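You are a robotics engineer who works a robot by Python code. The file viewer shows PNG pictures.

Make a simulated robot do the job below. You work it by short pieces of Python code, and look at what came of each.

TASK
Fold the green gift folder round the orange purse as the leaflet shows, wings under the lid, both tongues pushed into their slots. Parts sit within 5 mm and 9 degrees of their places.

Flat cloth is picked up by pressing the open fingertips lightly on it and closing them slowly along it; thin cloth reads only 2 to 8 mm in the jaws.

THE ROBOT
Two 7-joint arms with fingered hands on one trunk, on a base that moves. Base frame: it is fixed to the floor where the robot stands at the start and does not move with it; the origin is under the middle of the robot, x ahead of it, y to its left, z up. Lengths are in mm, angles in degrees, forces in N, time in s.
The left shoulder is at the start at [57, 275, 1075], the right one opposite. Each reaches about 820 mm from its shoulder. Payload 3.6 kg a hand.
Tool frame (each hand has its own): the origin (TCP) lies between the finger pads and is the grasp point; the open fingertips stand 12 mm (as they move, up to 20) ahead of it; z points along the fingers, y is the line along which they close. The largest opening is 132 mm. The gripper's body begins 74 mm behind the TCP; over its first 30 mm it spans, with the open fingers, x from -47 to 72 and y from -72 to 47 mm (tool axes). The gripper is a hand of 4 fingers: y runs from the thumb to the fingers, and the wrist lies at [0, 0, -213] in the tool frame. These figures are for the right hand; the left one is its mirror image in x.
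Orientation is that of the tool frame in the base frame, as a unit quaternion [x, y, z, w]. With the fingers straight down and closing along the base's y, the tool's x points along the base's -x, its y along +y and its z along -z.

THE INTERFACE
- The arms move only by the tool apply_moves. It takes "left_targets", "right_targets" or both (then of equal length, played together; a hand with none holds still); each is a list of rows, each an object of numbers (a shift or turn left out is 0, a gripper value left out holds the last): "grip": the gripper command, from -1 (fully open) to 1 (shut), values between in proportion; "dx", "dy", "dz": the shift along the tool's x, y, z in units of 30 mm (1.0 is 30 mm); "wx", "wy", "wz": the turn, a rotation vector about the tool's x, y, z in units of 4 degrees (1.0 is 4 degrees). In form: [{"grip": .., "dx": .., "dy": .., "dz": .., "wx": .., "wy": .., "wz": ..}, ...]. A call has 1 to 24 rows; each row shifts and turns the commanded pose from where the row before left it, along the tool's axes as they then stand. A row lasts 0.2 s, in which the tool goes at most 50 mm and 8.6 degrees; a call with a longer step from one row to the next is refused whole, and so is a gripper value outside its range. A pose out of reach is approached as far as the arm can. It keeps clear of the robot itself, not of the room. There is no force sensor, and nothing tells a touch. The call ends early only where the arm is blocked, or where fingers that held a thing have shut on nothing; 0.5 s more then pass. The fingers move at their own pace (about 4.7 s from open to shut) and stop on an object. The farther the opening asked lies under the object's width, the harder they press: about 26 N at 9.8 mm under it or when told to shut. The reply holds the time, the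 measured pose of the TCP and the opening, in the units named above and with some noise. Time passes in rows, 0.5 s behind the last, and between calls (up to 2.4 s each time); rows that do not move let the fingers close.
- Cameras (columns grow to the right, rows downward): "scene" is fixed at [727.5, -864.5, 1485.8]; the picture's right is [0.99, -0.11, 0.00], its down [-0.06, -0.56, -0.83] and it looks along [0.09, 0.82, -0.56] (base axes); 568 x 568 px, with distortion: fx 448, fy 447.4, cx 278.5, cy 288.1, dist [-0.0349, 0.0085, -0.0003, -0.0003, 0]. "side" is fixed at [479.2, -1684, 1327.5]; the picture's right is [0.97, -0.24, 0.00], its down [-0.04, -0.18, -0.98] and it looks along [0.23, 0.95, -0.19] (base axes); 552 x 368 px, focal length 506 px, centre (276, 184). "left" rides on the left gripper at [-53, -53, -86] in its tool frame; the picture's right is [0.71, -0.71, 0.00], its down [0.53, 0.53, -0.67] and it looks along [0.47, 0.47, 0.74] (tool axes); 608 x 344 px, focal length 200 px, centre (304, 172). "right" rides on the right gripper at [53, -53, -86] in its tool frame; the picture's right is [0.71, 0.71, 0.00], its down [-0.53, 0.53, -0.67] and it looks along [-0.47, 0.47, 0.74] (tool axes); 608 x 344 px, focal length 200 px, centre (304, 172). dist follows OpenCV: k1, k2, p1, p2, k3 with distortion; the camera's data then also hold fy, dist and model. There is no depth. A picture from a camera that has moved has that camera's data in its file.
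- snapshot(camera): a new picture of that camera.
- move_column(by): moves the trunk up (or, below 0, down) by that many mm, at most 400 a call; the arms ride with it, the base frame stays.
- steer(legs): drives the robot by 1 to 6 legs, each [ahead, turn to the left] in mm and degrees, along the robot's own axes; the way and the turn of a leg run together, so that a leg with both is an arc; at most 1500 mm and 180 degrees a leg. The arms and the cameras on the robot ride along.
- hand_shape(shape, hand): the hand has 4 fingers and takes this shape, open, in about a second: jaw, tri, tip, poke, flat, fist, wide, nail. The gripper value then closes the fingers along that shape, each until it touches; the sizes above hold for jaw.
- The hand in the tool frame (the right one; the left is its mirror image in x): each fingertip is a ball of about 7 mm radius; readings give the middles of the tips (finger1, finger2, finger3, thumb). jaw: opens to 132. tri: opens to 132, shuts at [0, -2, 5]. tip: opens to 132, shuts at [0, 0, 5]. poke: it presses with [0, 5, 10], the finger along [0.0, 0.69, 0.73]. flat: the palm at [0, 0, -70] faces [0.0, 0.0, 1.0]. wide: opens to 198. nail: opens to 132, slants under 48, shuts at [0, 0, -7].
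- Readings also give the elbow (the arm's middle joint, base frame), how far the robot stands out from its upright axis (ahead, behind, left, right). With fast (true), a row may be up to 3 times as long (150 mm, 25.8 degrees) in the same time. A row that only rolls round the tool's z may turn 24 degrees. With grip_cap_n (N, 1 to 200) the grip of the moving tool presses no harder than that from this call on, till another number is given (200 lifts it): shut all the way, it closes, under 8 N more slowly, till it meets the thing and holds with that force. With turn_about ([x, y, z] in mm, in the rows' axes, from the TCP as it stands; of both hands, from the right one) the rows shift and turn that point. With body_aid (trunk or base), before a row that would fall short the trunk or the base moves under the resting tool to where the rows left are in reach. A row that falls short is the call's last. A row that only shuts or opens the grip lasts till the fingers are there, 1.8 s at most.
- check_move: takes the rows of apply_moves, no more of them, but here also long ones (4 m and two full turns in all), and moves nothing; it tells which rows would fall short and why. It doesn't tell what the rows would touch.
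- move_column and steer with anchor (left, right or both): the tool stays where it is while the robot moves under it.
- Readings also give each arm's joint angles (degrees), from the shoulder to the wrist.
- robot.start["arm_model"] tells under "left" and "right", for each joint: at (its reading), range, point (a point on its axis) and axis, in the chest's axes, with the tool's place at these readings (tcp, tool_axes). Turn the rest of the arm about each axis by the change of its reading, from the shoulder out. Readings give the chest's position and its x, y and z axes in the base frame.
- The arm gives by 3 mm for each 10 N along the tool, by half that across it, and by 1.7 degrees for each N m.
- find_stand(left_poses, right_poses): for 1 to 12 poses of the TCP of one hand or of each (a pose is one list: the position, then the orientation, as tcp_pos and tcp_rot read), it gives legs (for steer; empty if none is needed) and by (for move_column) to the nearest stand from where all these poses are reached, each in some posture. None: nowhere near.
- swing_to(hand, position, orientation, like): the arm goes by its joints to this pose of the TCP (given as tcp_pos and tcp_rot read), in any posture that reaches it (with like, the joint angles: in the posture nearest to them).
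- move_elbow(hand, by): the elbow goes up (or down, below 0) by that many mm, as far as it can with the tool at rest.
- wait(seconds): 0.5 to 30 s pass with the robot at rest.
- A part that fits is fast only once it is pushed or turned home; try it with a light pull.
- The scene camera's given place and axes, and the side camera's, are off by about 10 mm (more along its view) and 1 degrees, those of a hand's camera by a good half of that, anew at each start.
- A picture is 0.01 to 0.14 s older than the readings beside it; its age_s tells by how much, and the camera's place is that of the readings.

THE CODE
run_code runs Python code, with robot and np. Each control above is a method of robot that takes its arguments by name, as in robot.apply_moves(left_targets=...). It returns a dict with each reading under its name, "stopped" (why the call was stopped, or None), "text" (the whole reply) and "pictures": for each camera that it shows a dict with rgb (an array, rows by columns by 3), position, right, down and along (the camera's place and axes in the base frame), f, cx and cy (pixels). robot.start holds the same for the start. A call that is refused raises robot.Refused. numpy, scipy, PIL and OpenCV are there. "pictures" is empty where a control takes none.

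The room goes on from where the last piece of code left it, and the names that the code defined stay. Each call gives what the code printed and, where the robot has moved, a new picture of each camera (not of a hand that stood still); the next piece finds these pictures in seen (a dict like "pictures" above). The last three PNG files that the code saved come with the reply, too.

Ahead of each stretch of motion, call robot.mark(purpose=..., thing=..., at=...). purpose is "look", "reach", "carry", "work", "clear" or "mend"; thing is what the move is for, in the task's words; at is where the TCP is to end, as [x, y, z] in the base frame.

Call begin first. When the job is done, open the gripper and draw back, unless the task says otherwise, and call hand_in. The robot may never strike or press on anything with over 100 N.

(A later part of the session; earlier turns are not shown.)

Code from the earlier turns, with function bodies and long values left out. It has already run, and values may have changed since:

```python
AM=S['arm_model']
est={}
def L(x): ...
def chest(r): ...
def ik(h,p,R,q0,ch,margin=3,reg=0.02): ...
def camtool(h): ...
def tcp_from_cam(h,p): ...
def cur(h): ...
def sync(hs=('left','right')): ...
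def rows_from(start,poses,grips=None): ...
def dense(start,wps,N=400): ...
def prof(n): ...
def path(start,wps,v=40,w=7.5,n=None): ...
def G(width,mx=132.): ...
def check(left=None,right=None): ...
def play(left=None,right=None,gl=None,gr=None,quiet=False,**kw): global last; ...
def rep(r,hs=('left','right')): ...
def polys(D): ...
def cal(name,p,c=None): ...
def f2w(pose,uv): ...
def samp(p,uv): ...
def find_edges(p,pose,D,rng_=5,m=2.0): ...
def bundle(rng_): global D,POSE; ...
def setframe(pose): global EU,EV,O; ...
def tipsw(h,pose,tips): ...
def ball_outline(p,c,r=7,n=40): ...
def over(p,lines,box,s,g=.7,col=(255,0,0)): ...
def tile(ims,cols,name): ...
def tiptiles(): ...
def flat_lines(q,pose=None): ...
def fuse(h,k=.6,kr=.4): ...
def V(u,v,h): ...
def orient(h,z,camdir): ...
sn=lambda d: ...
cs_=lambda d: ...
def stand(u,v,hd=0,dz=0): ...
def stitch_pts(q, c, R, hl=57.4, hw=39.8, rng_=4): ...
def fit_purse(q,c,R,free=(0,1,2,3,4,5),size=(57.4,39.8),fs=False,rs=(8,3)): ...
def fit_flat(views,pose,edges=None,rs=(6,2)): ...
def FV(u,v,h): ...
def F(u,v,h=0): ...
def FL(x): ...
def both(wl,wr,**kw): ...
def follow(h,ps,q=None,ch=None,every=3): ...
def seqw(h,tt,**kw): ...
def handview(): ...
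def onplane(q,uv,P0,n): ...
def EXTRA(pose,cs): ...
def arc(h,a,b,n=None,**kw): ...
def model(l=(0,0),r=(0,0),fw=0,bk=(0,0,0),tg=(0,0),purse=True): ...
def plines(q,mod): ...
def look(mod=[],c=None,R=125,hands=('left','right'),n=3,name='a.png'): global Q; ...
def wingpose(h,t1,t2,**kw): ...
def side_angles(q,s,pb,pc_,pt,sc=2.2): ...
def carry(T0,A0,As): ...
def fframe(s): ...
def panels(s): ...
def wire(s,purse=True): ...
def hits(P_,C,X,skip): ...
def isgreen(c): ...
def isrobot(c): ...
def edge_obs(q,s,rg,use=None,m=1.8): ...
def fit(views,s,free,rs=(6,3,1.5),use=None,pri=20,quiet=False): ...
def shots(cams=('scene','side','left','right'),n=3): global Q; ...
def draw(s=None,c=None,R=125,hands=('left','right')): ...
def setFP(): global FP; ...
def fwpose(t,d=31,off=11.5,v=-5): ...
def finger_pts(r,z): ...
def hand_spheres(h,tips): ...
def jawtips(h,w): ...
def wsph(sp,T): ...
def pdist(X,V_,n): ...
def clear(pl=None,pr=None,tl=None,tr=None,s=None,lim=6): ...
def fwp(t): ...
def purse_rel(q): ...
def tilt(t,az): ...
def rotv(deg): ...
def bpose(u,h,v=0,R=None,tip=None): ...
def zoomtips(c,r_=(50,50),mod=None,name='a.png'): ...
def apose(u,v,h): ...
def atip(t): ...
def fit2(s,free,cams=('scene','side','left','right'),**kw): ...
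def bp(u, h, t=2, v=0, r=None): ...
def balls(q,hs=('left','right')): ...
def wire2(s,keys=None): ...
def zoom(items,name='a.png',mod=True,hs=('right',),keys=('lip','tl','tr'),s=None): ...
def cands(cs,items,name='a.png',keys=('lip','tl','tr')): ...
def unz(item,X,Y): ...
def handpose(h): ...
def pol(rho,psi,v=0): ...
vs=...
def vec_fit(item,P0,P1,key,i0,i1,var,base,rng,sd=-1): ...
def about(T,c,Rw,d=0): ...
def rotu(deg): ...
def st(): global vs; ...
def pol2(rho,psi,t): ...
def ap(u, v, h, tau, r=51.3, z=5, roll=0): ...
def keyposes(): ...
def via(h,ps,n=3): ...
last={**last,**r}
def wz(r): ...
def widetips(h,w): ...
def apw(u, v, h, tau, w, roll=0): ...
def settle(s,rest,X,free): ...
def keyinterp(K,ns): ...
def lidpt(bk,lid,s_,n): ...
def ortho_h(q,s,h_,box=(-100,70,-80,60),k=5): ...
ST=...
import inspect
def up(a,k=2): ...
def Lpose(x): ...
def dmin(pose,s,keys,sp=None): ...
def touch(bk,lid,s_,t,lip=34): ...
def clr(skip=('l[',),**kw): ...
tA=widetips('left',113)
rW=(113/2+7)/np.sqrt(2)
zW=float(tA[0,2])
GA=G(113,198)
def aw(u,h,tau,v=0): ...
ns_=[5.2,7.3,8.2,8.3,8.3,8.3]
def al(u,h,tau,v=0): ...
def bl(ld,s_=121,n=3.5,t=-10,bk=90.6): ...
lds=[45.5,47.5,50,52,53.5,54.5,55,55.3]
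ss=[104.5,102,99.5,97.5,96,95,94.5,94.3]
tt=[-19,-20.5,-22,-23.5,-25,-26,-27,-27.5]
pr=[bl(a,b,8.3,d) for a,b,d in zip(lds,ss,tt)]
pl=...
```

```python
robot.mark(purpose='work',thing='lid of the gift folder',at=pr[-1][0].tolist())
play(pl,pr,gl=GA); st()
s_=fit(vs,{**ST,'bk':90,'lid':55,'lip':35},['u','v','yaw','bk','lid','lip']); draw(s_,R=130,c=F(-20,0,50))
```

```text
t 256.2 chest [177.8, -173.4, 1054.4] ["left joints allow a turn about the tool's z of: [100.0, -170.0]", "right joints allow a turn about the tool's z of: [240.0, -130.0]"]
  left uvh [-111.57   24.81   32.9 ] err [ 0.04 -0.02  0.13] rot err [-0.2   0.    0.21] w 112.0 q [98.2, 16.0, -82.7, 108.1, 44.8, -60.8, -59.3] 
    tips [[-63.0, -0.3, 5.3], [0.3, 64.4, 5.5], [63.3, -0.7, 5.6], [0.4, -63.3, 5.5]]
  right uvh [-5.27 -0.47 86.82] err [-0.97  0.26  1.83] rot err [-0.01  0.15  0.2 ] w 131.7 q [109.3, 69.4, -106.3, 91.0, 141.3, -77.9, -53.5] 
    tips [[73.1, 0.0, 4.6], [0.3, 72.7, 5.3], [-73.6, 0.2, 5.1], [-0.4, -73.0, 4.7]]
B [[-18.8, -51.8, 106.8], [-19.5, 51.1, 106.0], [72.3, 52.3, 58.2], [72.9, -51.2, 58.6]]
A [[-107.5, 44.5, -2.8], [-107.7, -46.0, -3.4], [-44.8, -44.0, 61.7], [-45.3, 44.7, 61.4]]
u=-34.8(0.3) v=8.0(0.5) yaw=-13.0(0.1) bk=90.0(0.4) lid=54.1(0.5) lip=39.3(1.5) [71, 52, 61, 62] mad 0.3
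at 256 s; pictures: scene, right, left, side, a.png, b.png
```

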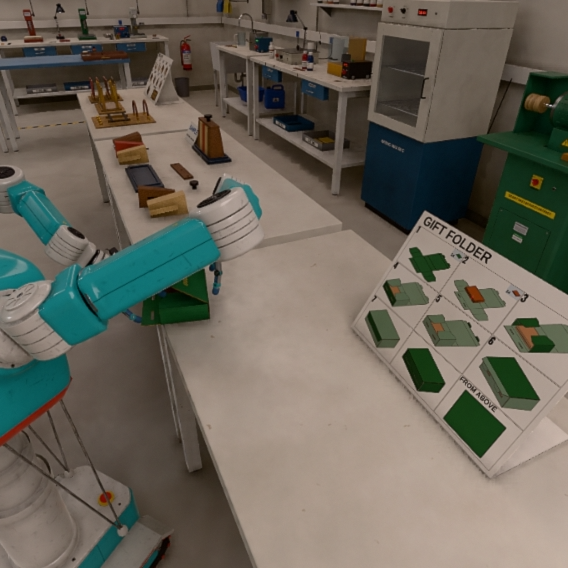

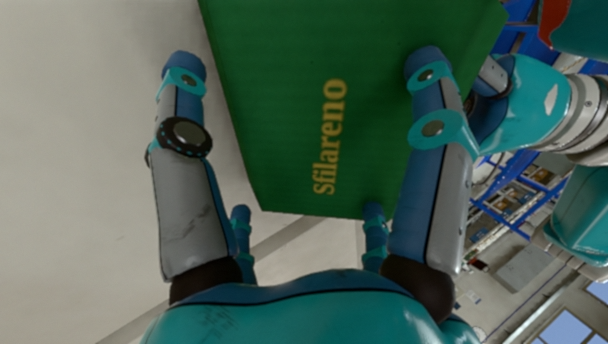

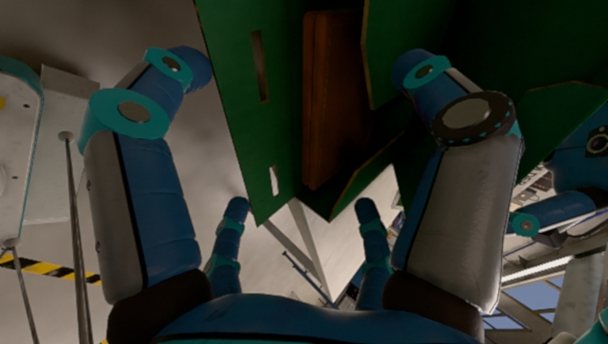

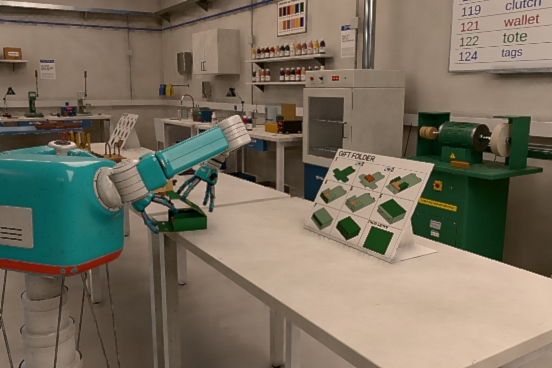

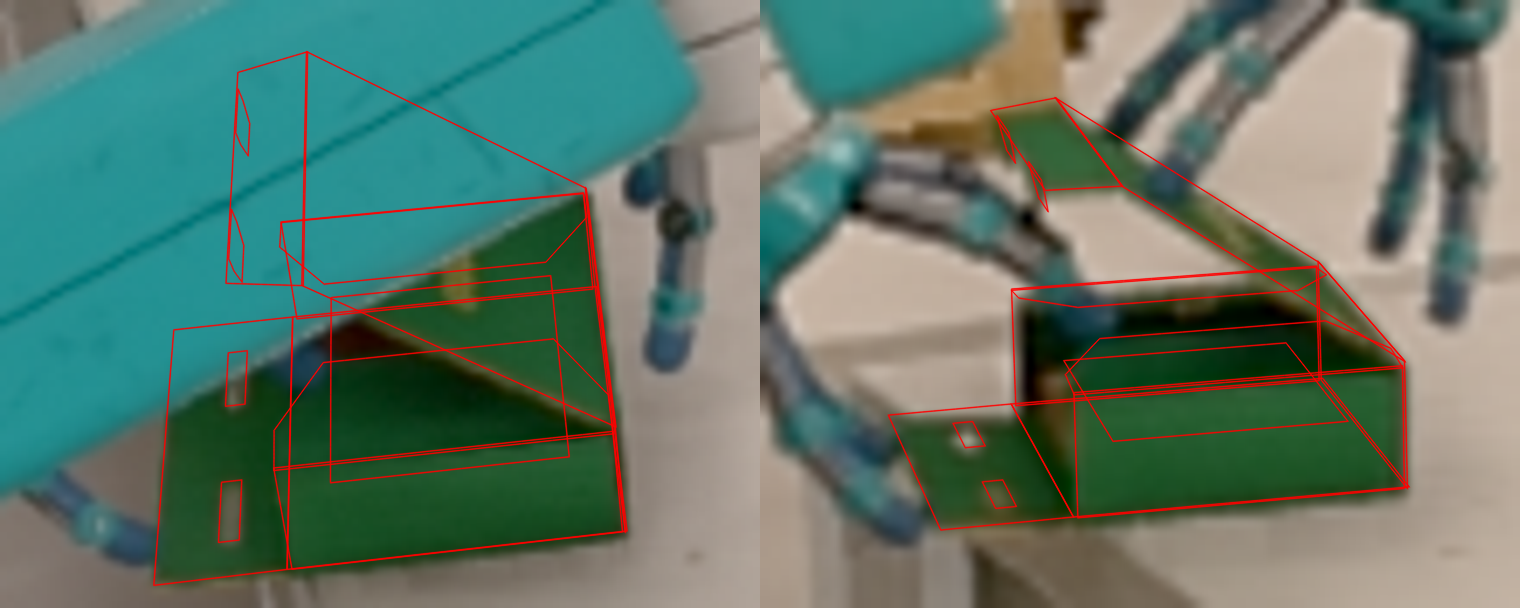

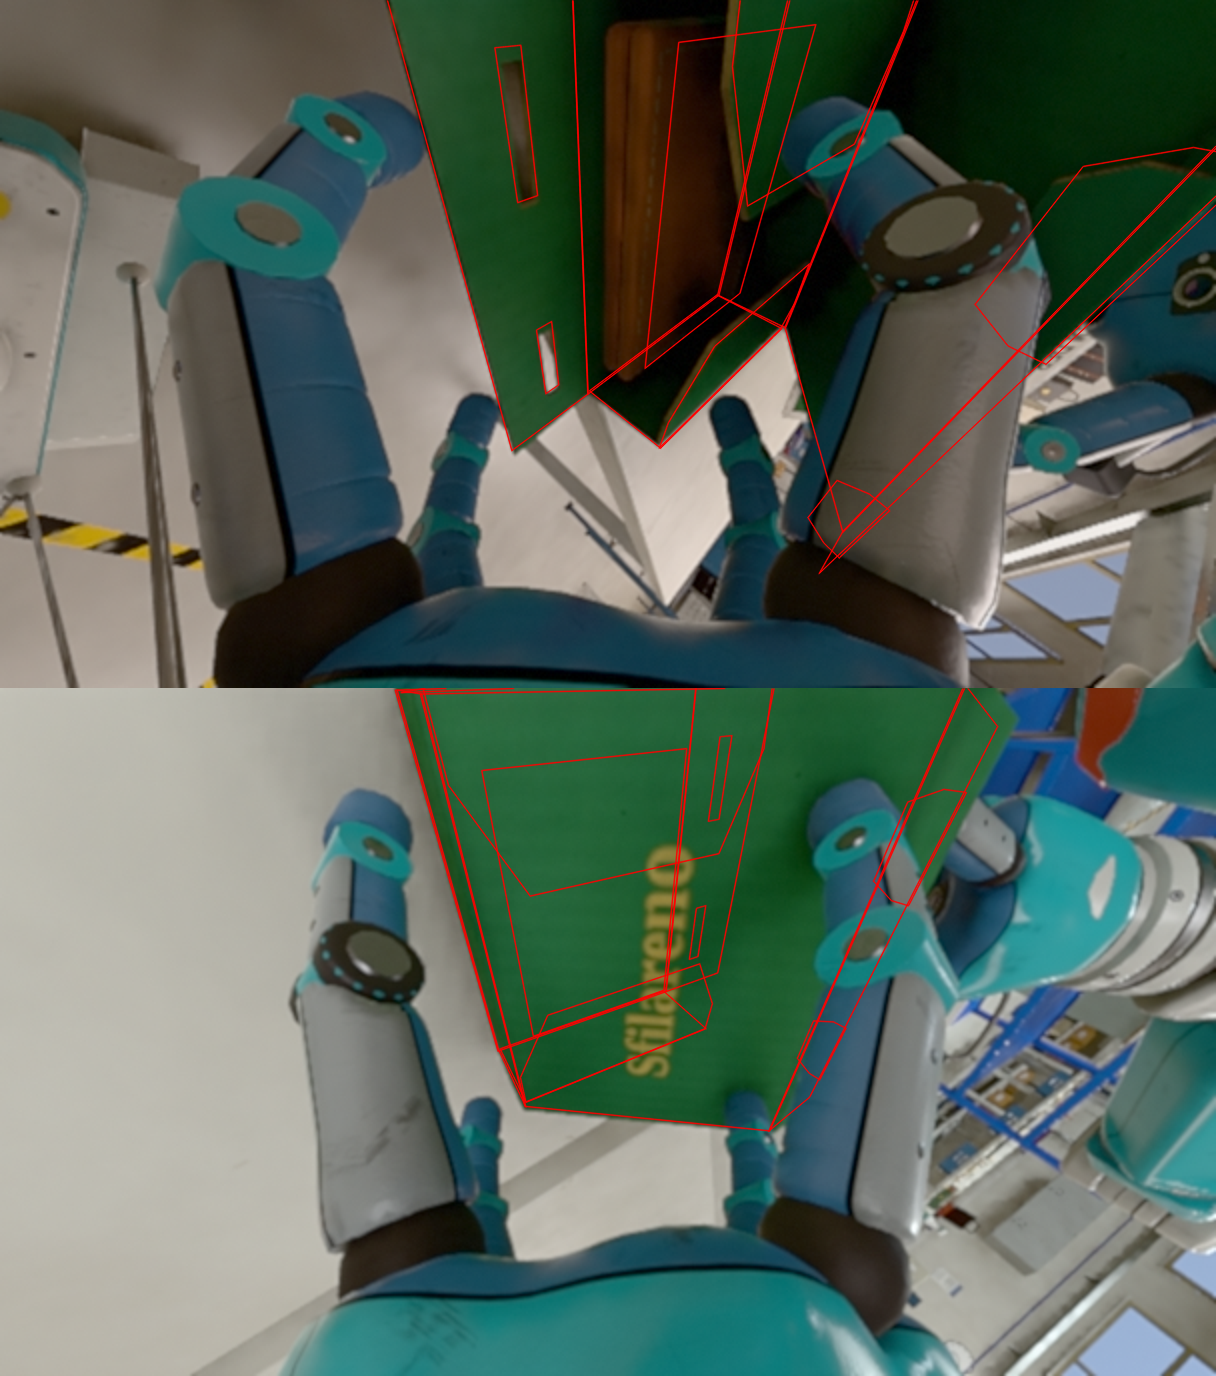

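```python
ST.update(u=-34.0,v=7.0,yaw=-13.2,bk=90.3,lid=54.5,lip=35); setFP()
spA=hand_spheres('left',tA)
def a1(u,h,tau=48,v=0): return aw(u,h,tau,v-rW)   # upper-left fingertip at (u,v,h)
def touchfw(th,h,tau=48): 
    us=np.arange(-125,-55,.25)
    for u_ in us:
        if dmin(a1(u_,h,tau),{**ST,'fw':th},('fw',),spA)<0: return u_
for th,h_ in [(0,-10),(0,-13),(0,-16),(10,-6),(20,0),(30,5),(40,9),(50,12),(60,14),(75,15),(90,14)]: print(th,h_,touchfw(th,h_))
x=FL(wsph(spA,a1(-64,14))[:,:3]); print(x[63:84:2].round(1))
pl=path(est['left'],[aw(-70,61,46.5,-4),aw(-102,44,47,-24),aw(-116,14,48,-42),a1(-113,-8),a1(-107,-13)],n=11)
lds=np.interp(np.arange(11),[0,1,2,4,7,9,10],[55.3,55.6,57,62,69.5,71.7,72]); 
pr=[bl(a,np.interp(a,[55,72],[94.3,92.3]),8.3,np.interp(a,[55,62,72],[-27.5,-27.5,-23.7]),90.3) for a in lds]
clr(skip=('r[41]','r[20]'),pl=pl,pr=pr,tl=tA,s=[{**ST,'lid':x} for x in lds],lim=8)
check(pl,pr); print(FL(tipsw('right',pr[-1],jawtips('right',131.6))).round(1))
pl2=path(pl[-1],[a1(-100,-5),a1(-90,9),a1(-76,15),a1(-64,13)],n=8); check(pl+pl2); follow('left',pl+pl2)
```

```text
0 -10 -101.5
0 -13 -98.75
0 -16 -96.25
10 -6 -97.75
20 0 -94.5
30 5 -89.75
40 9 -83.25
50 12 -76.75
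60 14 -73.5
75 15 -68.25
90 14 -63.75
[[-134.7  -20.2   50.5]
 [-122.2  -13.8   47.8]
 [-109.6   -7.5   45. ]
 [ -97.1   -1.1   42.3]
 [ -93.2   -0.6   39.4]
 [ -85.4    0.4   33.8]
 [ -77.6    1.3   28.1]
 [ -73.7    1.8   25.3]
 [ -70.5    1.2   21.5]
 [ -67.2    0.6   17.8]
 [ -64.     0.    14. ]]
0 l[62]-r2:8 l[20]-fw:4
4 r[62]-l2:6 r[83]-r2:7 r[83]-bk:5
5 r[62]-l2:5 r[83]-r2:6 r[83]-bk:4
6 r[62]-l2:4 r[83]-r2:5 r[83]-bk:3
7 r[62]-l2:3 r[83]-r2:4 r[83]-bk:2
8 l[83]-fw:7 r[62]-l2:3 r[83]-r2:4 r[83]-bk:1
9 l[83]-fw:7 r[62]-l2:3 r[83]-r2:4 r[83]-bk:1
10 l[81]-fw:6 r[61]-l2:3 r[83]-r2:4 r[83]-bk:1
every row is in reach
left fingertips at the last pose, as now bent (base frame): [[432.0, 39.0, 772.0], [439.0, -51.0, 772.0], [499.0, -45.0, 838.0], [491.0, 44.0, 838.0]]
right fingertips at the last pose, as now bent (base frame): [[571.0, 1.0, 933.0], [562.0, 103.0, 933.0], [656.0, 112.0, 892.0], [665.0, 9.0, 892.0]]
[[-29.8 -51.5  80.5]
 [-29.8  51.5  80.5]
 [ 64.5  51.5  39.2]
 [ 64.5 -51.5  39.2]]
every row is in reach
left fingertips at the last pose, as now bent (base frame): [[474.0, 43.0, 798.0], [482.0, -47.0, 798.0], [542.0, -41.0, 864.0], [534.0, 48.0, 865.0]]
left 0 [-116.   26.   33.] [ 98.  17. -83. 109.  44. -61. -59.] 0.0 elbow [-377.  322.  234.] wrist [-265.   61.  180.]
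left 3 [-153.   24.   27.] [ 96.  18. -84. 118.  40. -66. -54.] 0.0 elbow [-383.  332.  227.] wrist [-304.   59.  173.]
left 6 [-186.    4.   -5.] [ 92.  14. -88. 122.  31. -72. -47.] 0.0 elbow [-377.  321.  197.] wrist [-340.   40.  139.]
left 9 [-185.   -4.  -41.] [ 89.  11. -92. 119.  25. -71. -46.] 0.0 elbow [-375.  311.  171.] wrist [-339.   32.  102.]
left 12 [-175.   -6.  -36.] [ 89.  11. -91. 117.  26. -70. -47.] 0.0 elbow [-373.  308.  175.] wrist [-329.   30.  106.]
left 15 [-157.  -10.  -16.] [ 92.  10. -88. 114.  30. -68. -49.] 0.0 elbow [-368.  302.  190.] wrist [-311.   26.  126.]
left 18 [-139.  -14.  -17.] [ 92.   9. -88. 110.  32. -66. -51.] 0.0 elbow [-364.  295.  190.] wrist [-293.   22.  125.]
at 256 s; pictures: scene, side
```

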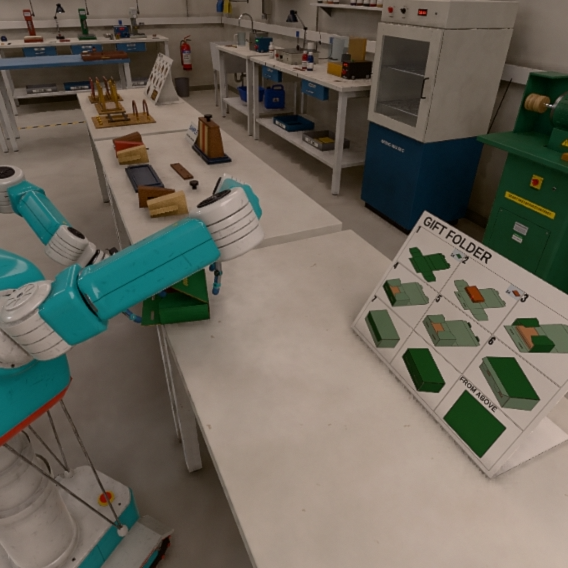

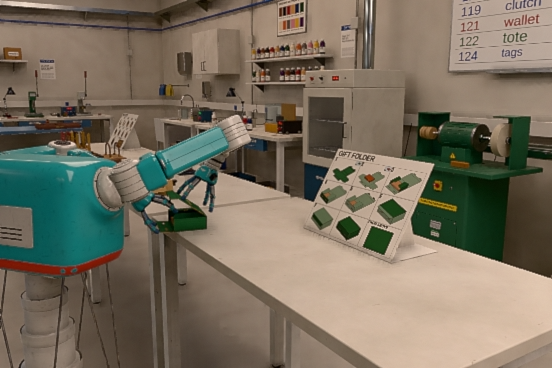

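```python
def a1w(u,h,tau,w,v=0):
    t_=widetips('left',w); r_=(w/2+7)/np.sqrt(2); return ap(u,v-r_,h,tau,r_,float(t_[0,2]))
SC={**ST,'fw':90,'lid':89.7,'lip':37,'l1':90,'l2':90,'r1':90,'r2':90}
for w_ in (113,132,150,170):
    sp_=hand_spheres('left',widetips('left',w_))
    for tau in (48,56,64,72):
        T=a1w(-64,12,tau,w_); qq,e=ik('left',T[0],T[1],np.array(last['left_joint angles']),chest(last),margin=1)
        print(w_,tau,widetips('left',w_)[0,2],'lip',round(dmin(T,SC,('lip',),sp_),1),'tong',round(dmin(T,SC,('tl','tr'),sp_),1),qq.round(0),round(e,1))
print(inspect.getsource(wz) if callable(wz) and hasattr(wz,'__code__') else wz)
```

```text
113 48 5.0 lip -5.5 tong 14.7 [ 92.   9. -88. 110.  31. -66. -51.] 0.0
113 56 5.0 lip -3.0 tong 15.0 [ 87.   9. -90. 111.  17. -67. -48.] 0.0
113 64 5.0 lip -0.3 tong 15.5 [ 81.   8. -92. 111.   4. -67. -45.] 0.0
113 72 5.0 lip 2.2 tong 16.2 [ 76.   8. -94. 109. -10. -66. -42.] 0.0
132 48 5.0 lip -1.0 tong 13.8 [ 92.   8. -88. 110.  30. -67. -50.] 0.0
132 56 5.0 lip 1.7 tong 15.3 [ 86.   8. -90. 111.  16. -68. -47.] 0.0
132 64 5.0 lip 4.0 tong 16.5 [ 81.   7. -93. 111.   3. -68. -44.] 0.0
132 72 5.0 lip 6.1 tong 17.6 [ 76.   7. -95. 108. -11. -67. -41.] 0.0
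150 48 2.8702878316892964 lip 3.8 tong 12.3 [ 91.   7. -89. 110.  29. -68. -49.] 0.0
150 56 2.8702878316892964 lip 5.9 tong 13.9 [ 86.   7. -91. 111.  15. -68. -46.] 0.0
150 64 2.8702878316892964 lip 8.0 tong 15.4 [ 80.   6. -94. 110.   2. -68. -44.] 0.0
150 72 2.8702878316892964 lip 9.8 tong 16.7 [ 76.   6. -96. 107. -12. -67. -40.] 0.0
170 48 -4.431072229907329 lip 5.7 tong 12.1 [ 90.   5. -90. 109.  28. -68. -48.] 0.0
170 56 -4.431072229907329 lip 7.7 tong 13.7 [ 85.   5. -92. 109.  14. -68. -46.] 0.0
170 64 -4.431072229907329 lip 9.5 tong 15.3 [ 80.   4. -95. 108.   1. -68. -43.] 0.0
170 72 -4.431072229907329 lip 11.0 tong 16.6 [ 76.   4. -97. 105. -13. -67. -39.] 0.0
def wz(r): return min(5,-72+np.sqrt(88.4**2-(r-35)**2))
at 256 s; pictures: none, as the robot has not moved
```

```python
robot.mark(purpose='reach',thing='front wall of the gift folder',at=pl[-1][0].tolist())
play(pl,pr,gl=GA); st()
s_=fit(vs,{**ST,'bk':90,'lid':71.5,'lip':35},['u','v','yaw','bk','lid','lip']); draw(s_,R=130,c=F(-20,0,30))
```

```text
t 258.9 chest [177.8, -173.4, 1054.4] ["left joints allow a turn about the tool's z of: [60.0, -140.0]", "right joints allow a turn about the tool's z of: [240.0, -130.0]"]
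  left uvh [-181.5    -7.43  -42.74] err [-0.21 -2.86  0.28] rot err [ 0.1  -0.14 -0.  ] w 112.0 q [89.0, 10.4, -92.0, 118.1, 24.9, -70.8, -45.4] 
    tips [[-63.0, -0.3, 5.3], [0.3, 64.4, 5.5], [63.3, -0.7, 5.6], [0.4, -63.3, 5.5]]
  right uvh [-15.32   2.46  65.6 ] err [-0.15 -0.13  1.17] rot err [0.19 0.41 0.12] w 131.7 q [109.2, 69.0, -107.0, 95.8, 136.9, -73.0, -49.7] 
    tips [[72.2, 0.3, 6.3], [-0.3, 73.2, 6.3], [-73.6, 0.2, 5.1], [-0.4, -73.0, 4.7]]
B [[-30.0, -51.1, 80.7], [-30.5, 51.7, 81.0], [64.4, 52.2, 39.8], [64.8, -51.4, 40.0]]
A [[-166.0, -2.9, -79.2], [-166.5, -93.4, -80.3], [-105.9, -92.1, -12.9], [-106.1, -3.3, -12.8]]
u=-34.6(0.5) v=5.0(0.4) yaw=-13.4(0.1) bk=90.6(0.2) lid=69.9(0.3) lip=37.2(0.7) [65, 63, 37, 59] mad 0.28
at 259 s; pictures: scene, right, left, side, a.png, b.png
```

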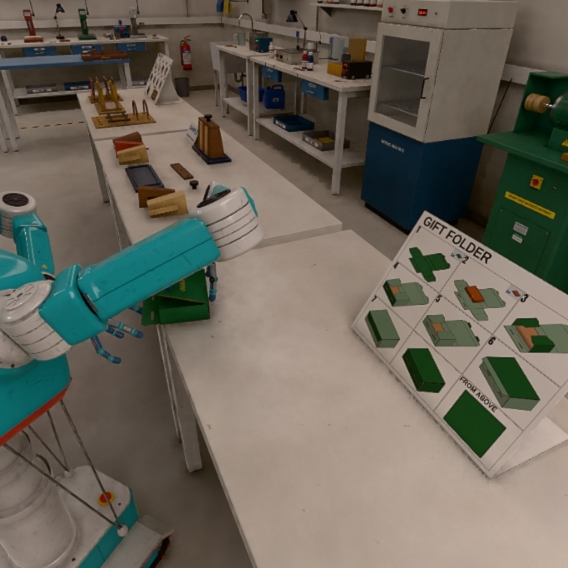

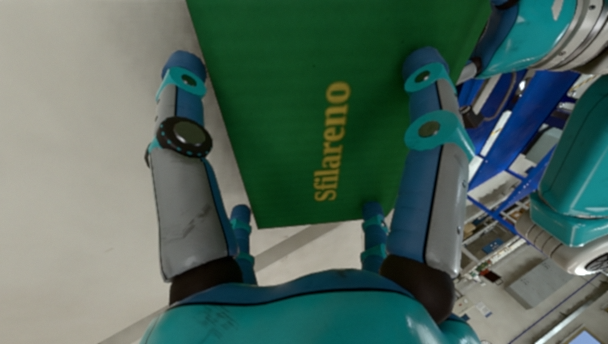

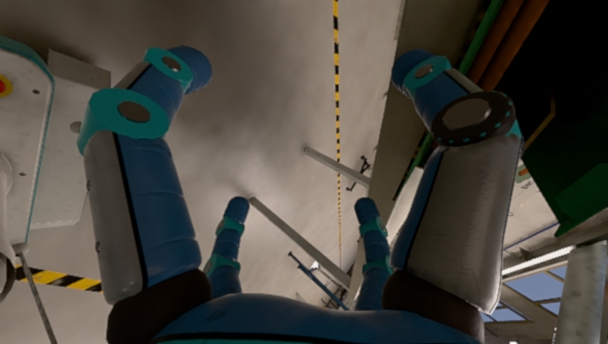

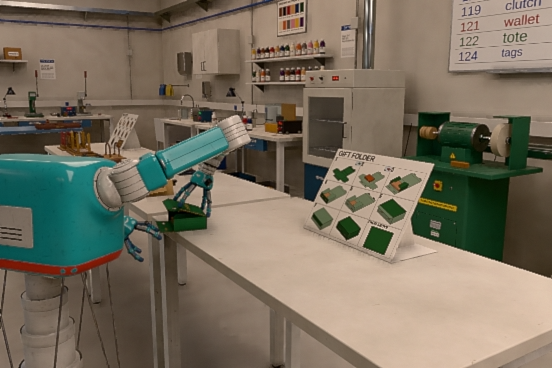

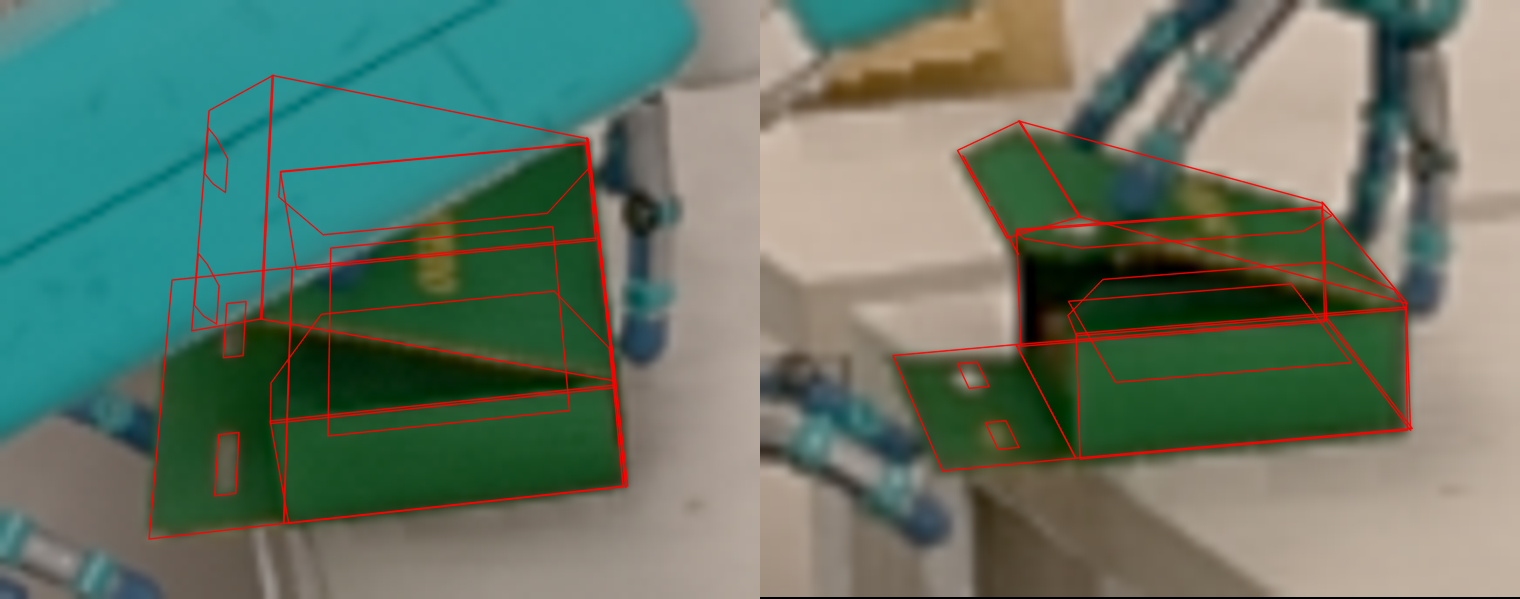

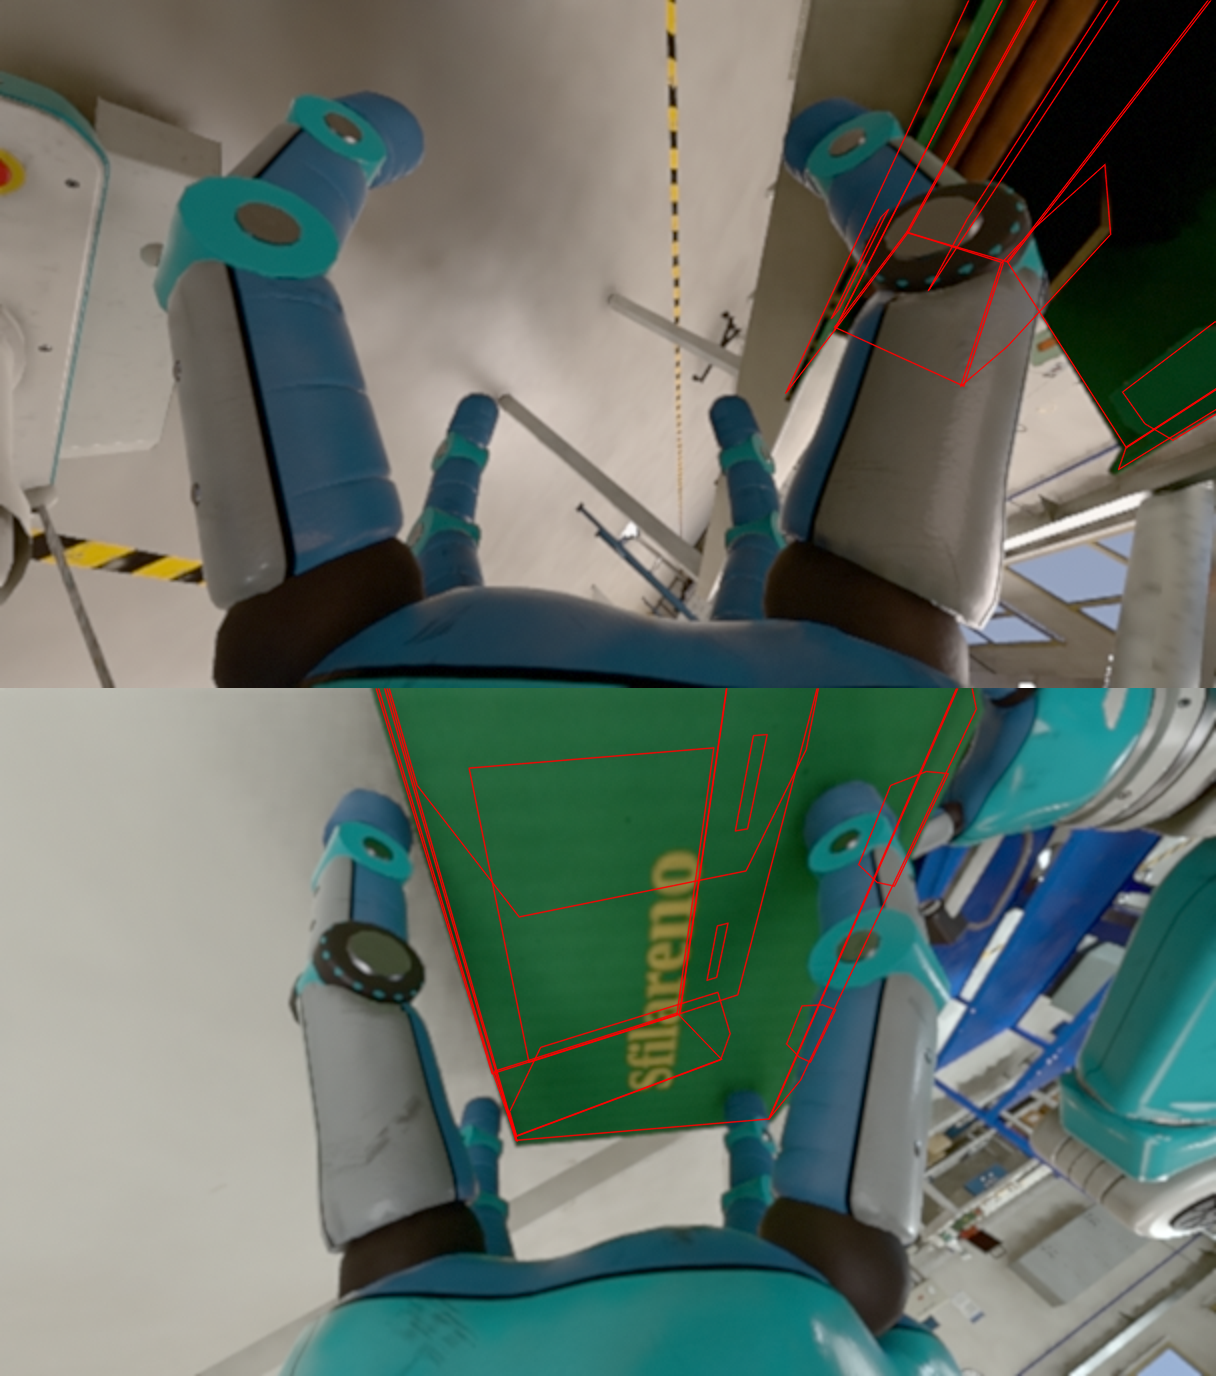

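```python
ST.update(u=-34.2,v=6.2,yaw=-13.3,bk=90.6,lid=70,lip=36.5); setFP()
pl=[a1(-101,-13),a1(-95.5,-13),a1(-94,-10),a1(-92.5,-5),a1(-89,1,49),a1(-85,5.5,50)]
robot.mark(purpose='work',thing='front wall of the gift folder',at=a1(-62,12,70)[0].tolist())
play(pl,gl=GA); st()
s_=fit(vs,{**ST,'u':-32.5,'fw':30},['u','v','yaw','bk','lid','lip','fw','pitch']); draw(s_,R=130,c=F(-20,0,30))
```

```text
t 260.5 chest [177.9, -173.4, 1054.4] ["left joints allow a turn about the tool's z of: [60.0, -140.0]"]
  left uvh [-158.29  -10.56  -25.93] err [ 0.78 -0.14 -0.25] rot err [0.22 0.07 0.34] w 112.1 q [90.7, 9.7, -89.8, 115.0, 26.1, -69.2, -46.7] 
    tips [[-63.0, -0.3, 5.3], [0.3, 64.4, 5.5], [63.3, -0.7, 5.6], [0.4, -63.3, 5.5]]
B [[-30.5, -50.8, 81.8], [-30.5, 51.6, 81.7], [64.4, 53.1, 39.8], [64.9, -50.4, 40.0]]
A [[-141.7, -0.1, -63.1], [-141.6, -90.6, -64.3], [-83.2, -89.0, 4.9], [-83.9, -0.3, 5.1]]
u=-31.7(0.3) v=6.6(0.5) yaw=-12.9(0.1) bk=92.0(0.1) lid=69.8(0.3) lip=36.4(1.6) fw=29.4(0.8) pitch=-1.6(0.2) [61, 55, 14, 62] mad 0.19
at 261 s; pictures: scene, left, side, a.png, b.png
```

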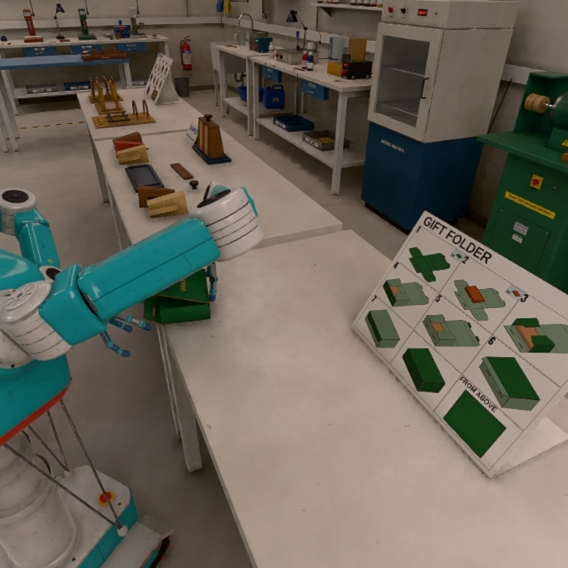

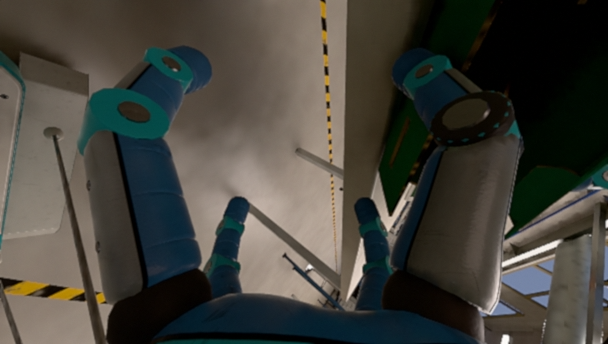

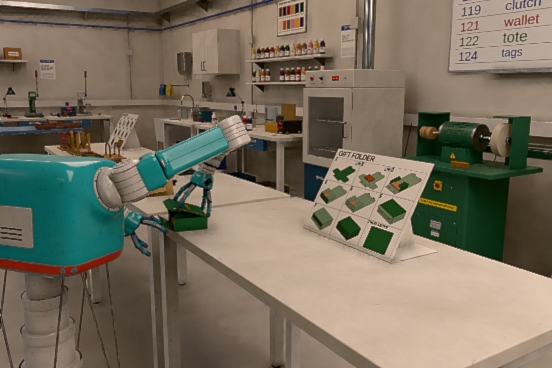

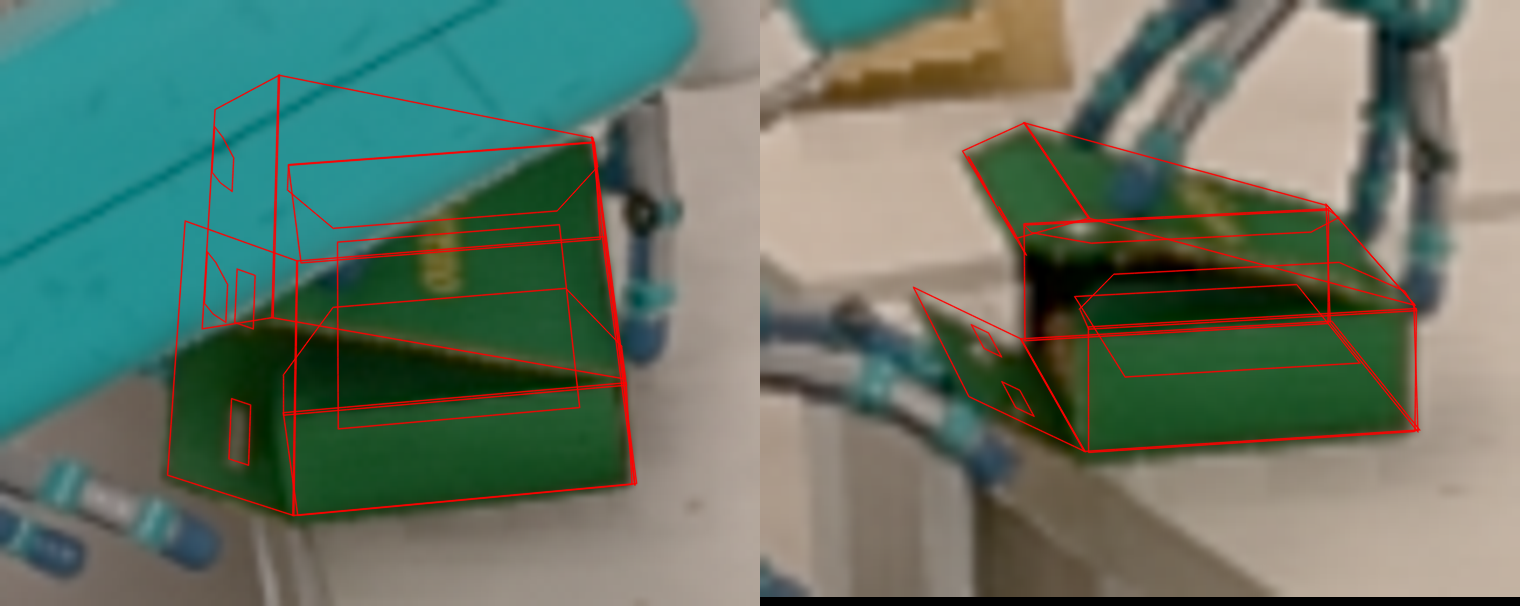

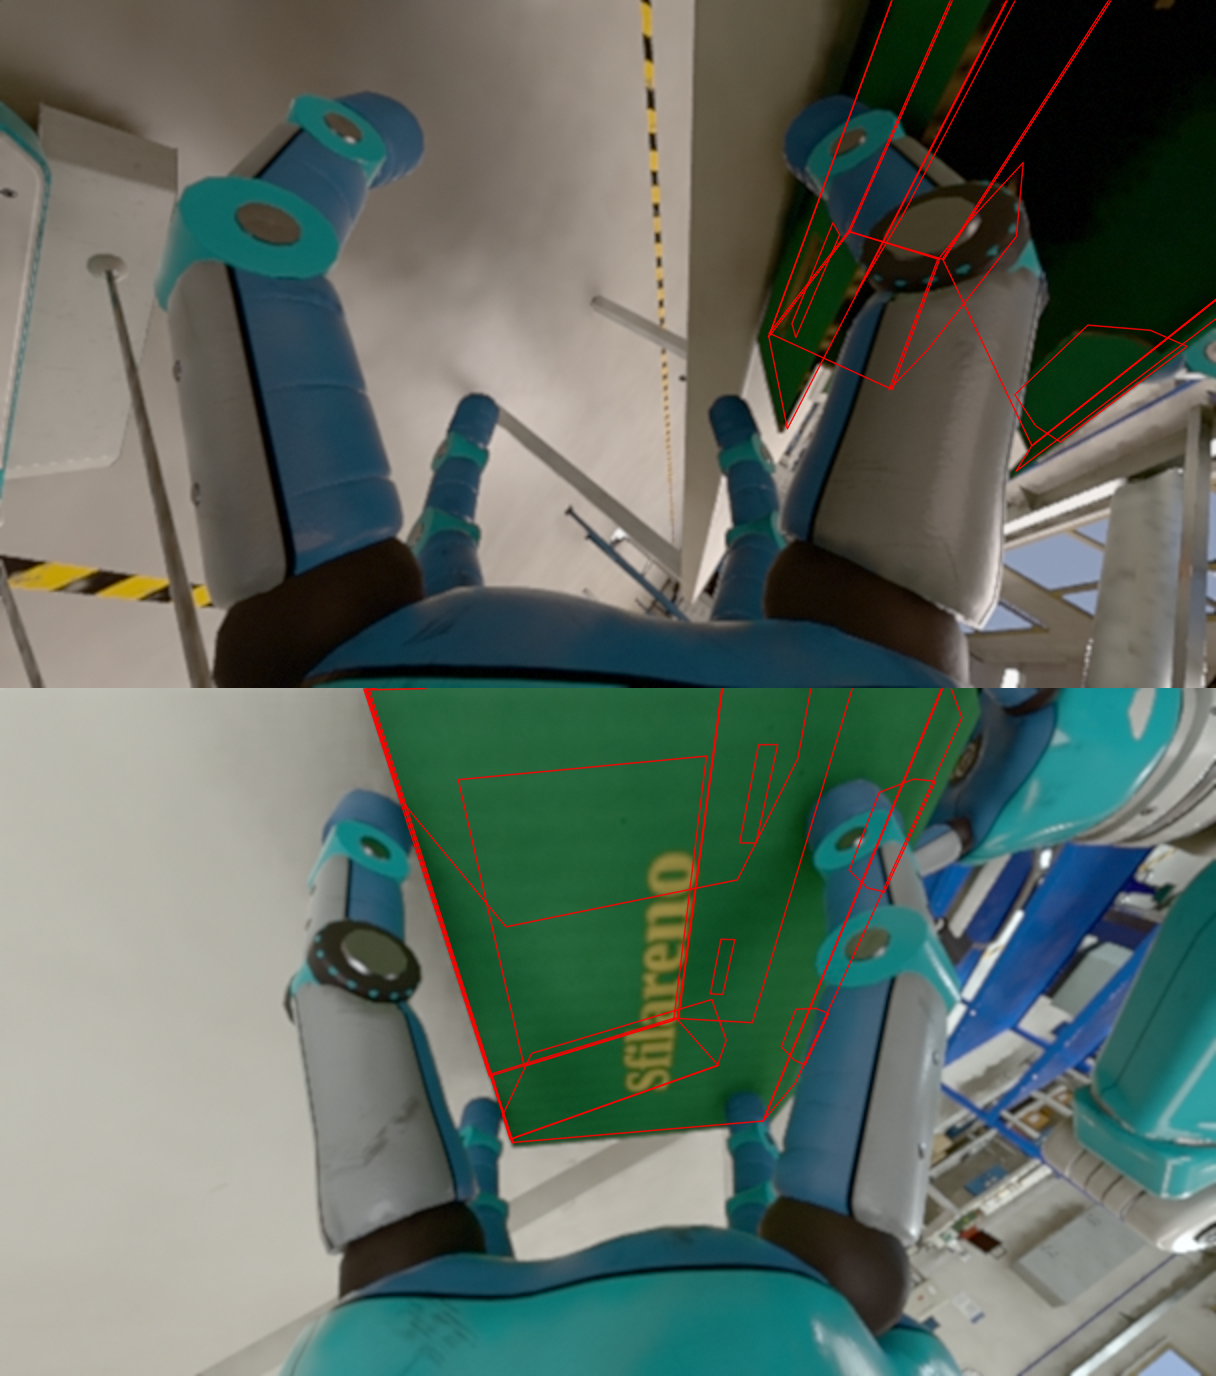

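```python
ST.update(u=-31.9,v=6.4,yaw=-13.0,bk=91,lid=69.8,fw=30); setFP()
pl=[a1(-84,7.5,51.5),a1(-79.5,11,54.5),a1(-74,13.5,58.5),a1(-68.5,14.5,63),a1(-64.5,14,67.5),a1(-62.5,13,70)]
clr(skip=('r[',),pl=pl,tl=tA,s=[{**ST,'fw':x} for x in (35,45,58,74,87,90)],lim=8)
if check(pl):
    play(pl,gl=GA); st()
    s_=fit(vs,{**ST,'fw':85},['u','v','yaw','bk','lid','lip','fw','pitch']); draw(s_,R=130,c=F(-20,0,30))
```

```text
0 l[76]-fw:-1 l[83]-table:7
1 l[83]-fw:1 l[83]-table:7
2 l[83]-fw:-0 l[83]-table:7
3 l[83]-fw:-0
4 l[83]-base:8 l[83]-fw:-0 l[83]-table:8
5 l[83]-base:6 l[62]-r1:8 l[83]-fw:-1 l[83]-table:6
every row is in reach
left fingertips at the last pose, as now bent (base frame): [[507.0, 45.0, 781.0], [516.0, -44.0, 780.0], [546.0, -41.0, 864.0], [538.0, 48.0, 864.0]]
t 262.3 chest [177.8, -173.4, 1054.4] ["left joints allow a turn about the tool's z of: [50.0, -130.0]"]
  left uvh [-123.9   -20.31  -28.39] err [-1.46 -1.53 -0.91] rot err [-0.11 -0.18  0.22] w 112.2 q [81.2, 7.1, -95.6, 109.4, -6.0, -67.3, -38.1] 
    tips [[-63.0, -0.3, 5.3], [0.3, 64.4, 5.5], [63.3, -0.7, 5.6], [0.2, -63.6, 4.6]]
B [[-32.2, -50.6, 82.1], [-31.4, 51.9, 81.9], [64.7, 52.6, 41.0], [63.6, -50.8, 41.1]]
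A [[-93.8, -2.1, -72.0], [-93.6, -92.6, -72.8], [-62.9, -90.9, 12.3], [-64.2, -1.8, 12.4]]
u=-29.2(0.2) v=3.3(0.5) yaw=-13.0(0.1) bk=92.1(0.1) lid=70.4(0.6) lip=29.2(2.3) fw=85.5(0.7) pitch=-0.5(0.2) [55, 55, 13, 44] mad 0.16
at 262 s; pictures: scene, left, side, a.png, b.png
```

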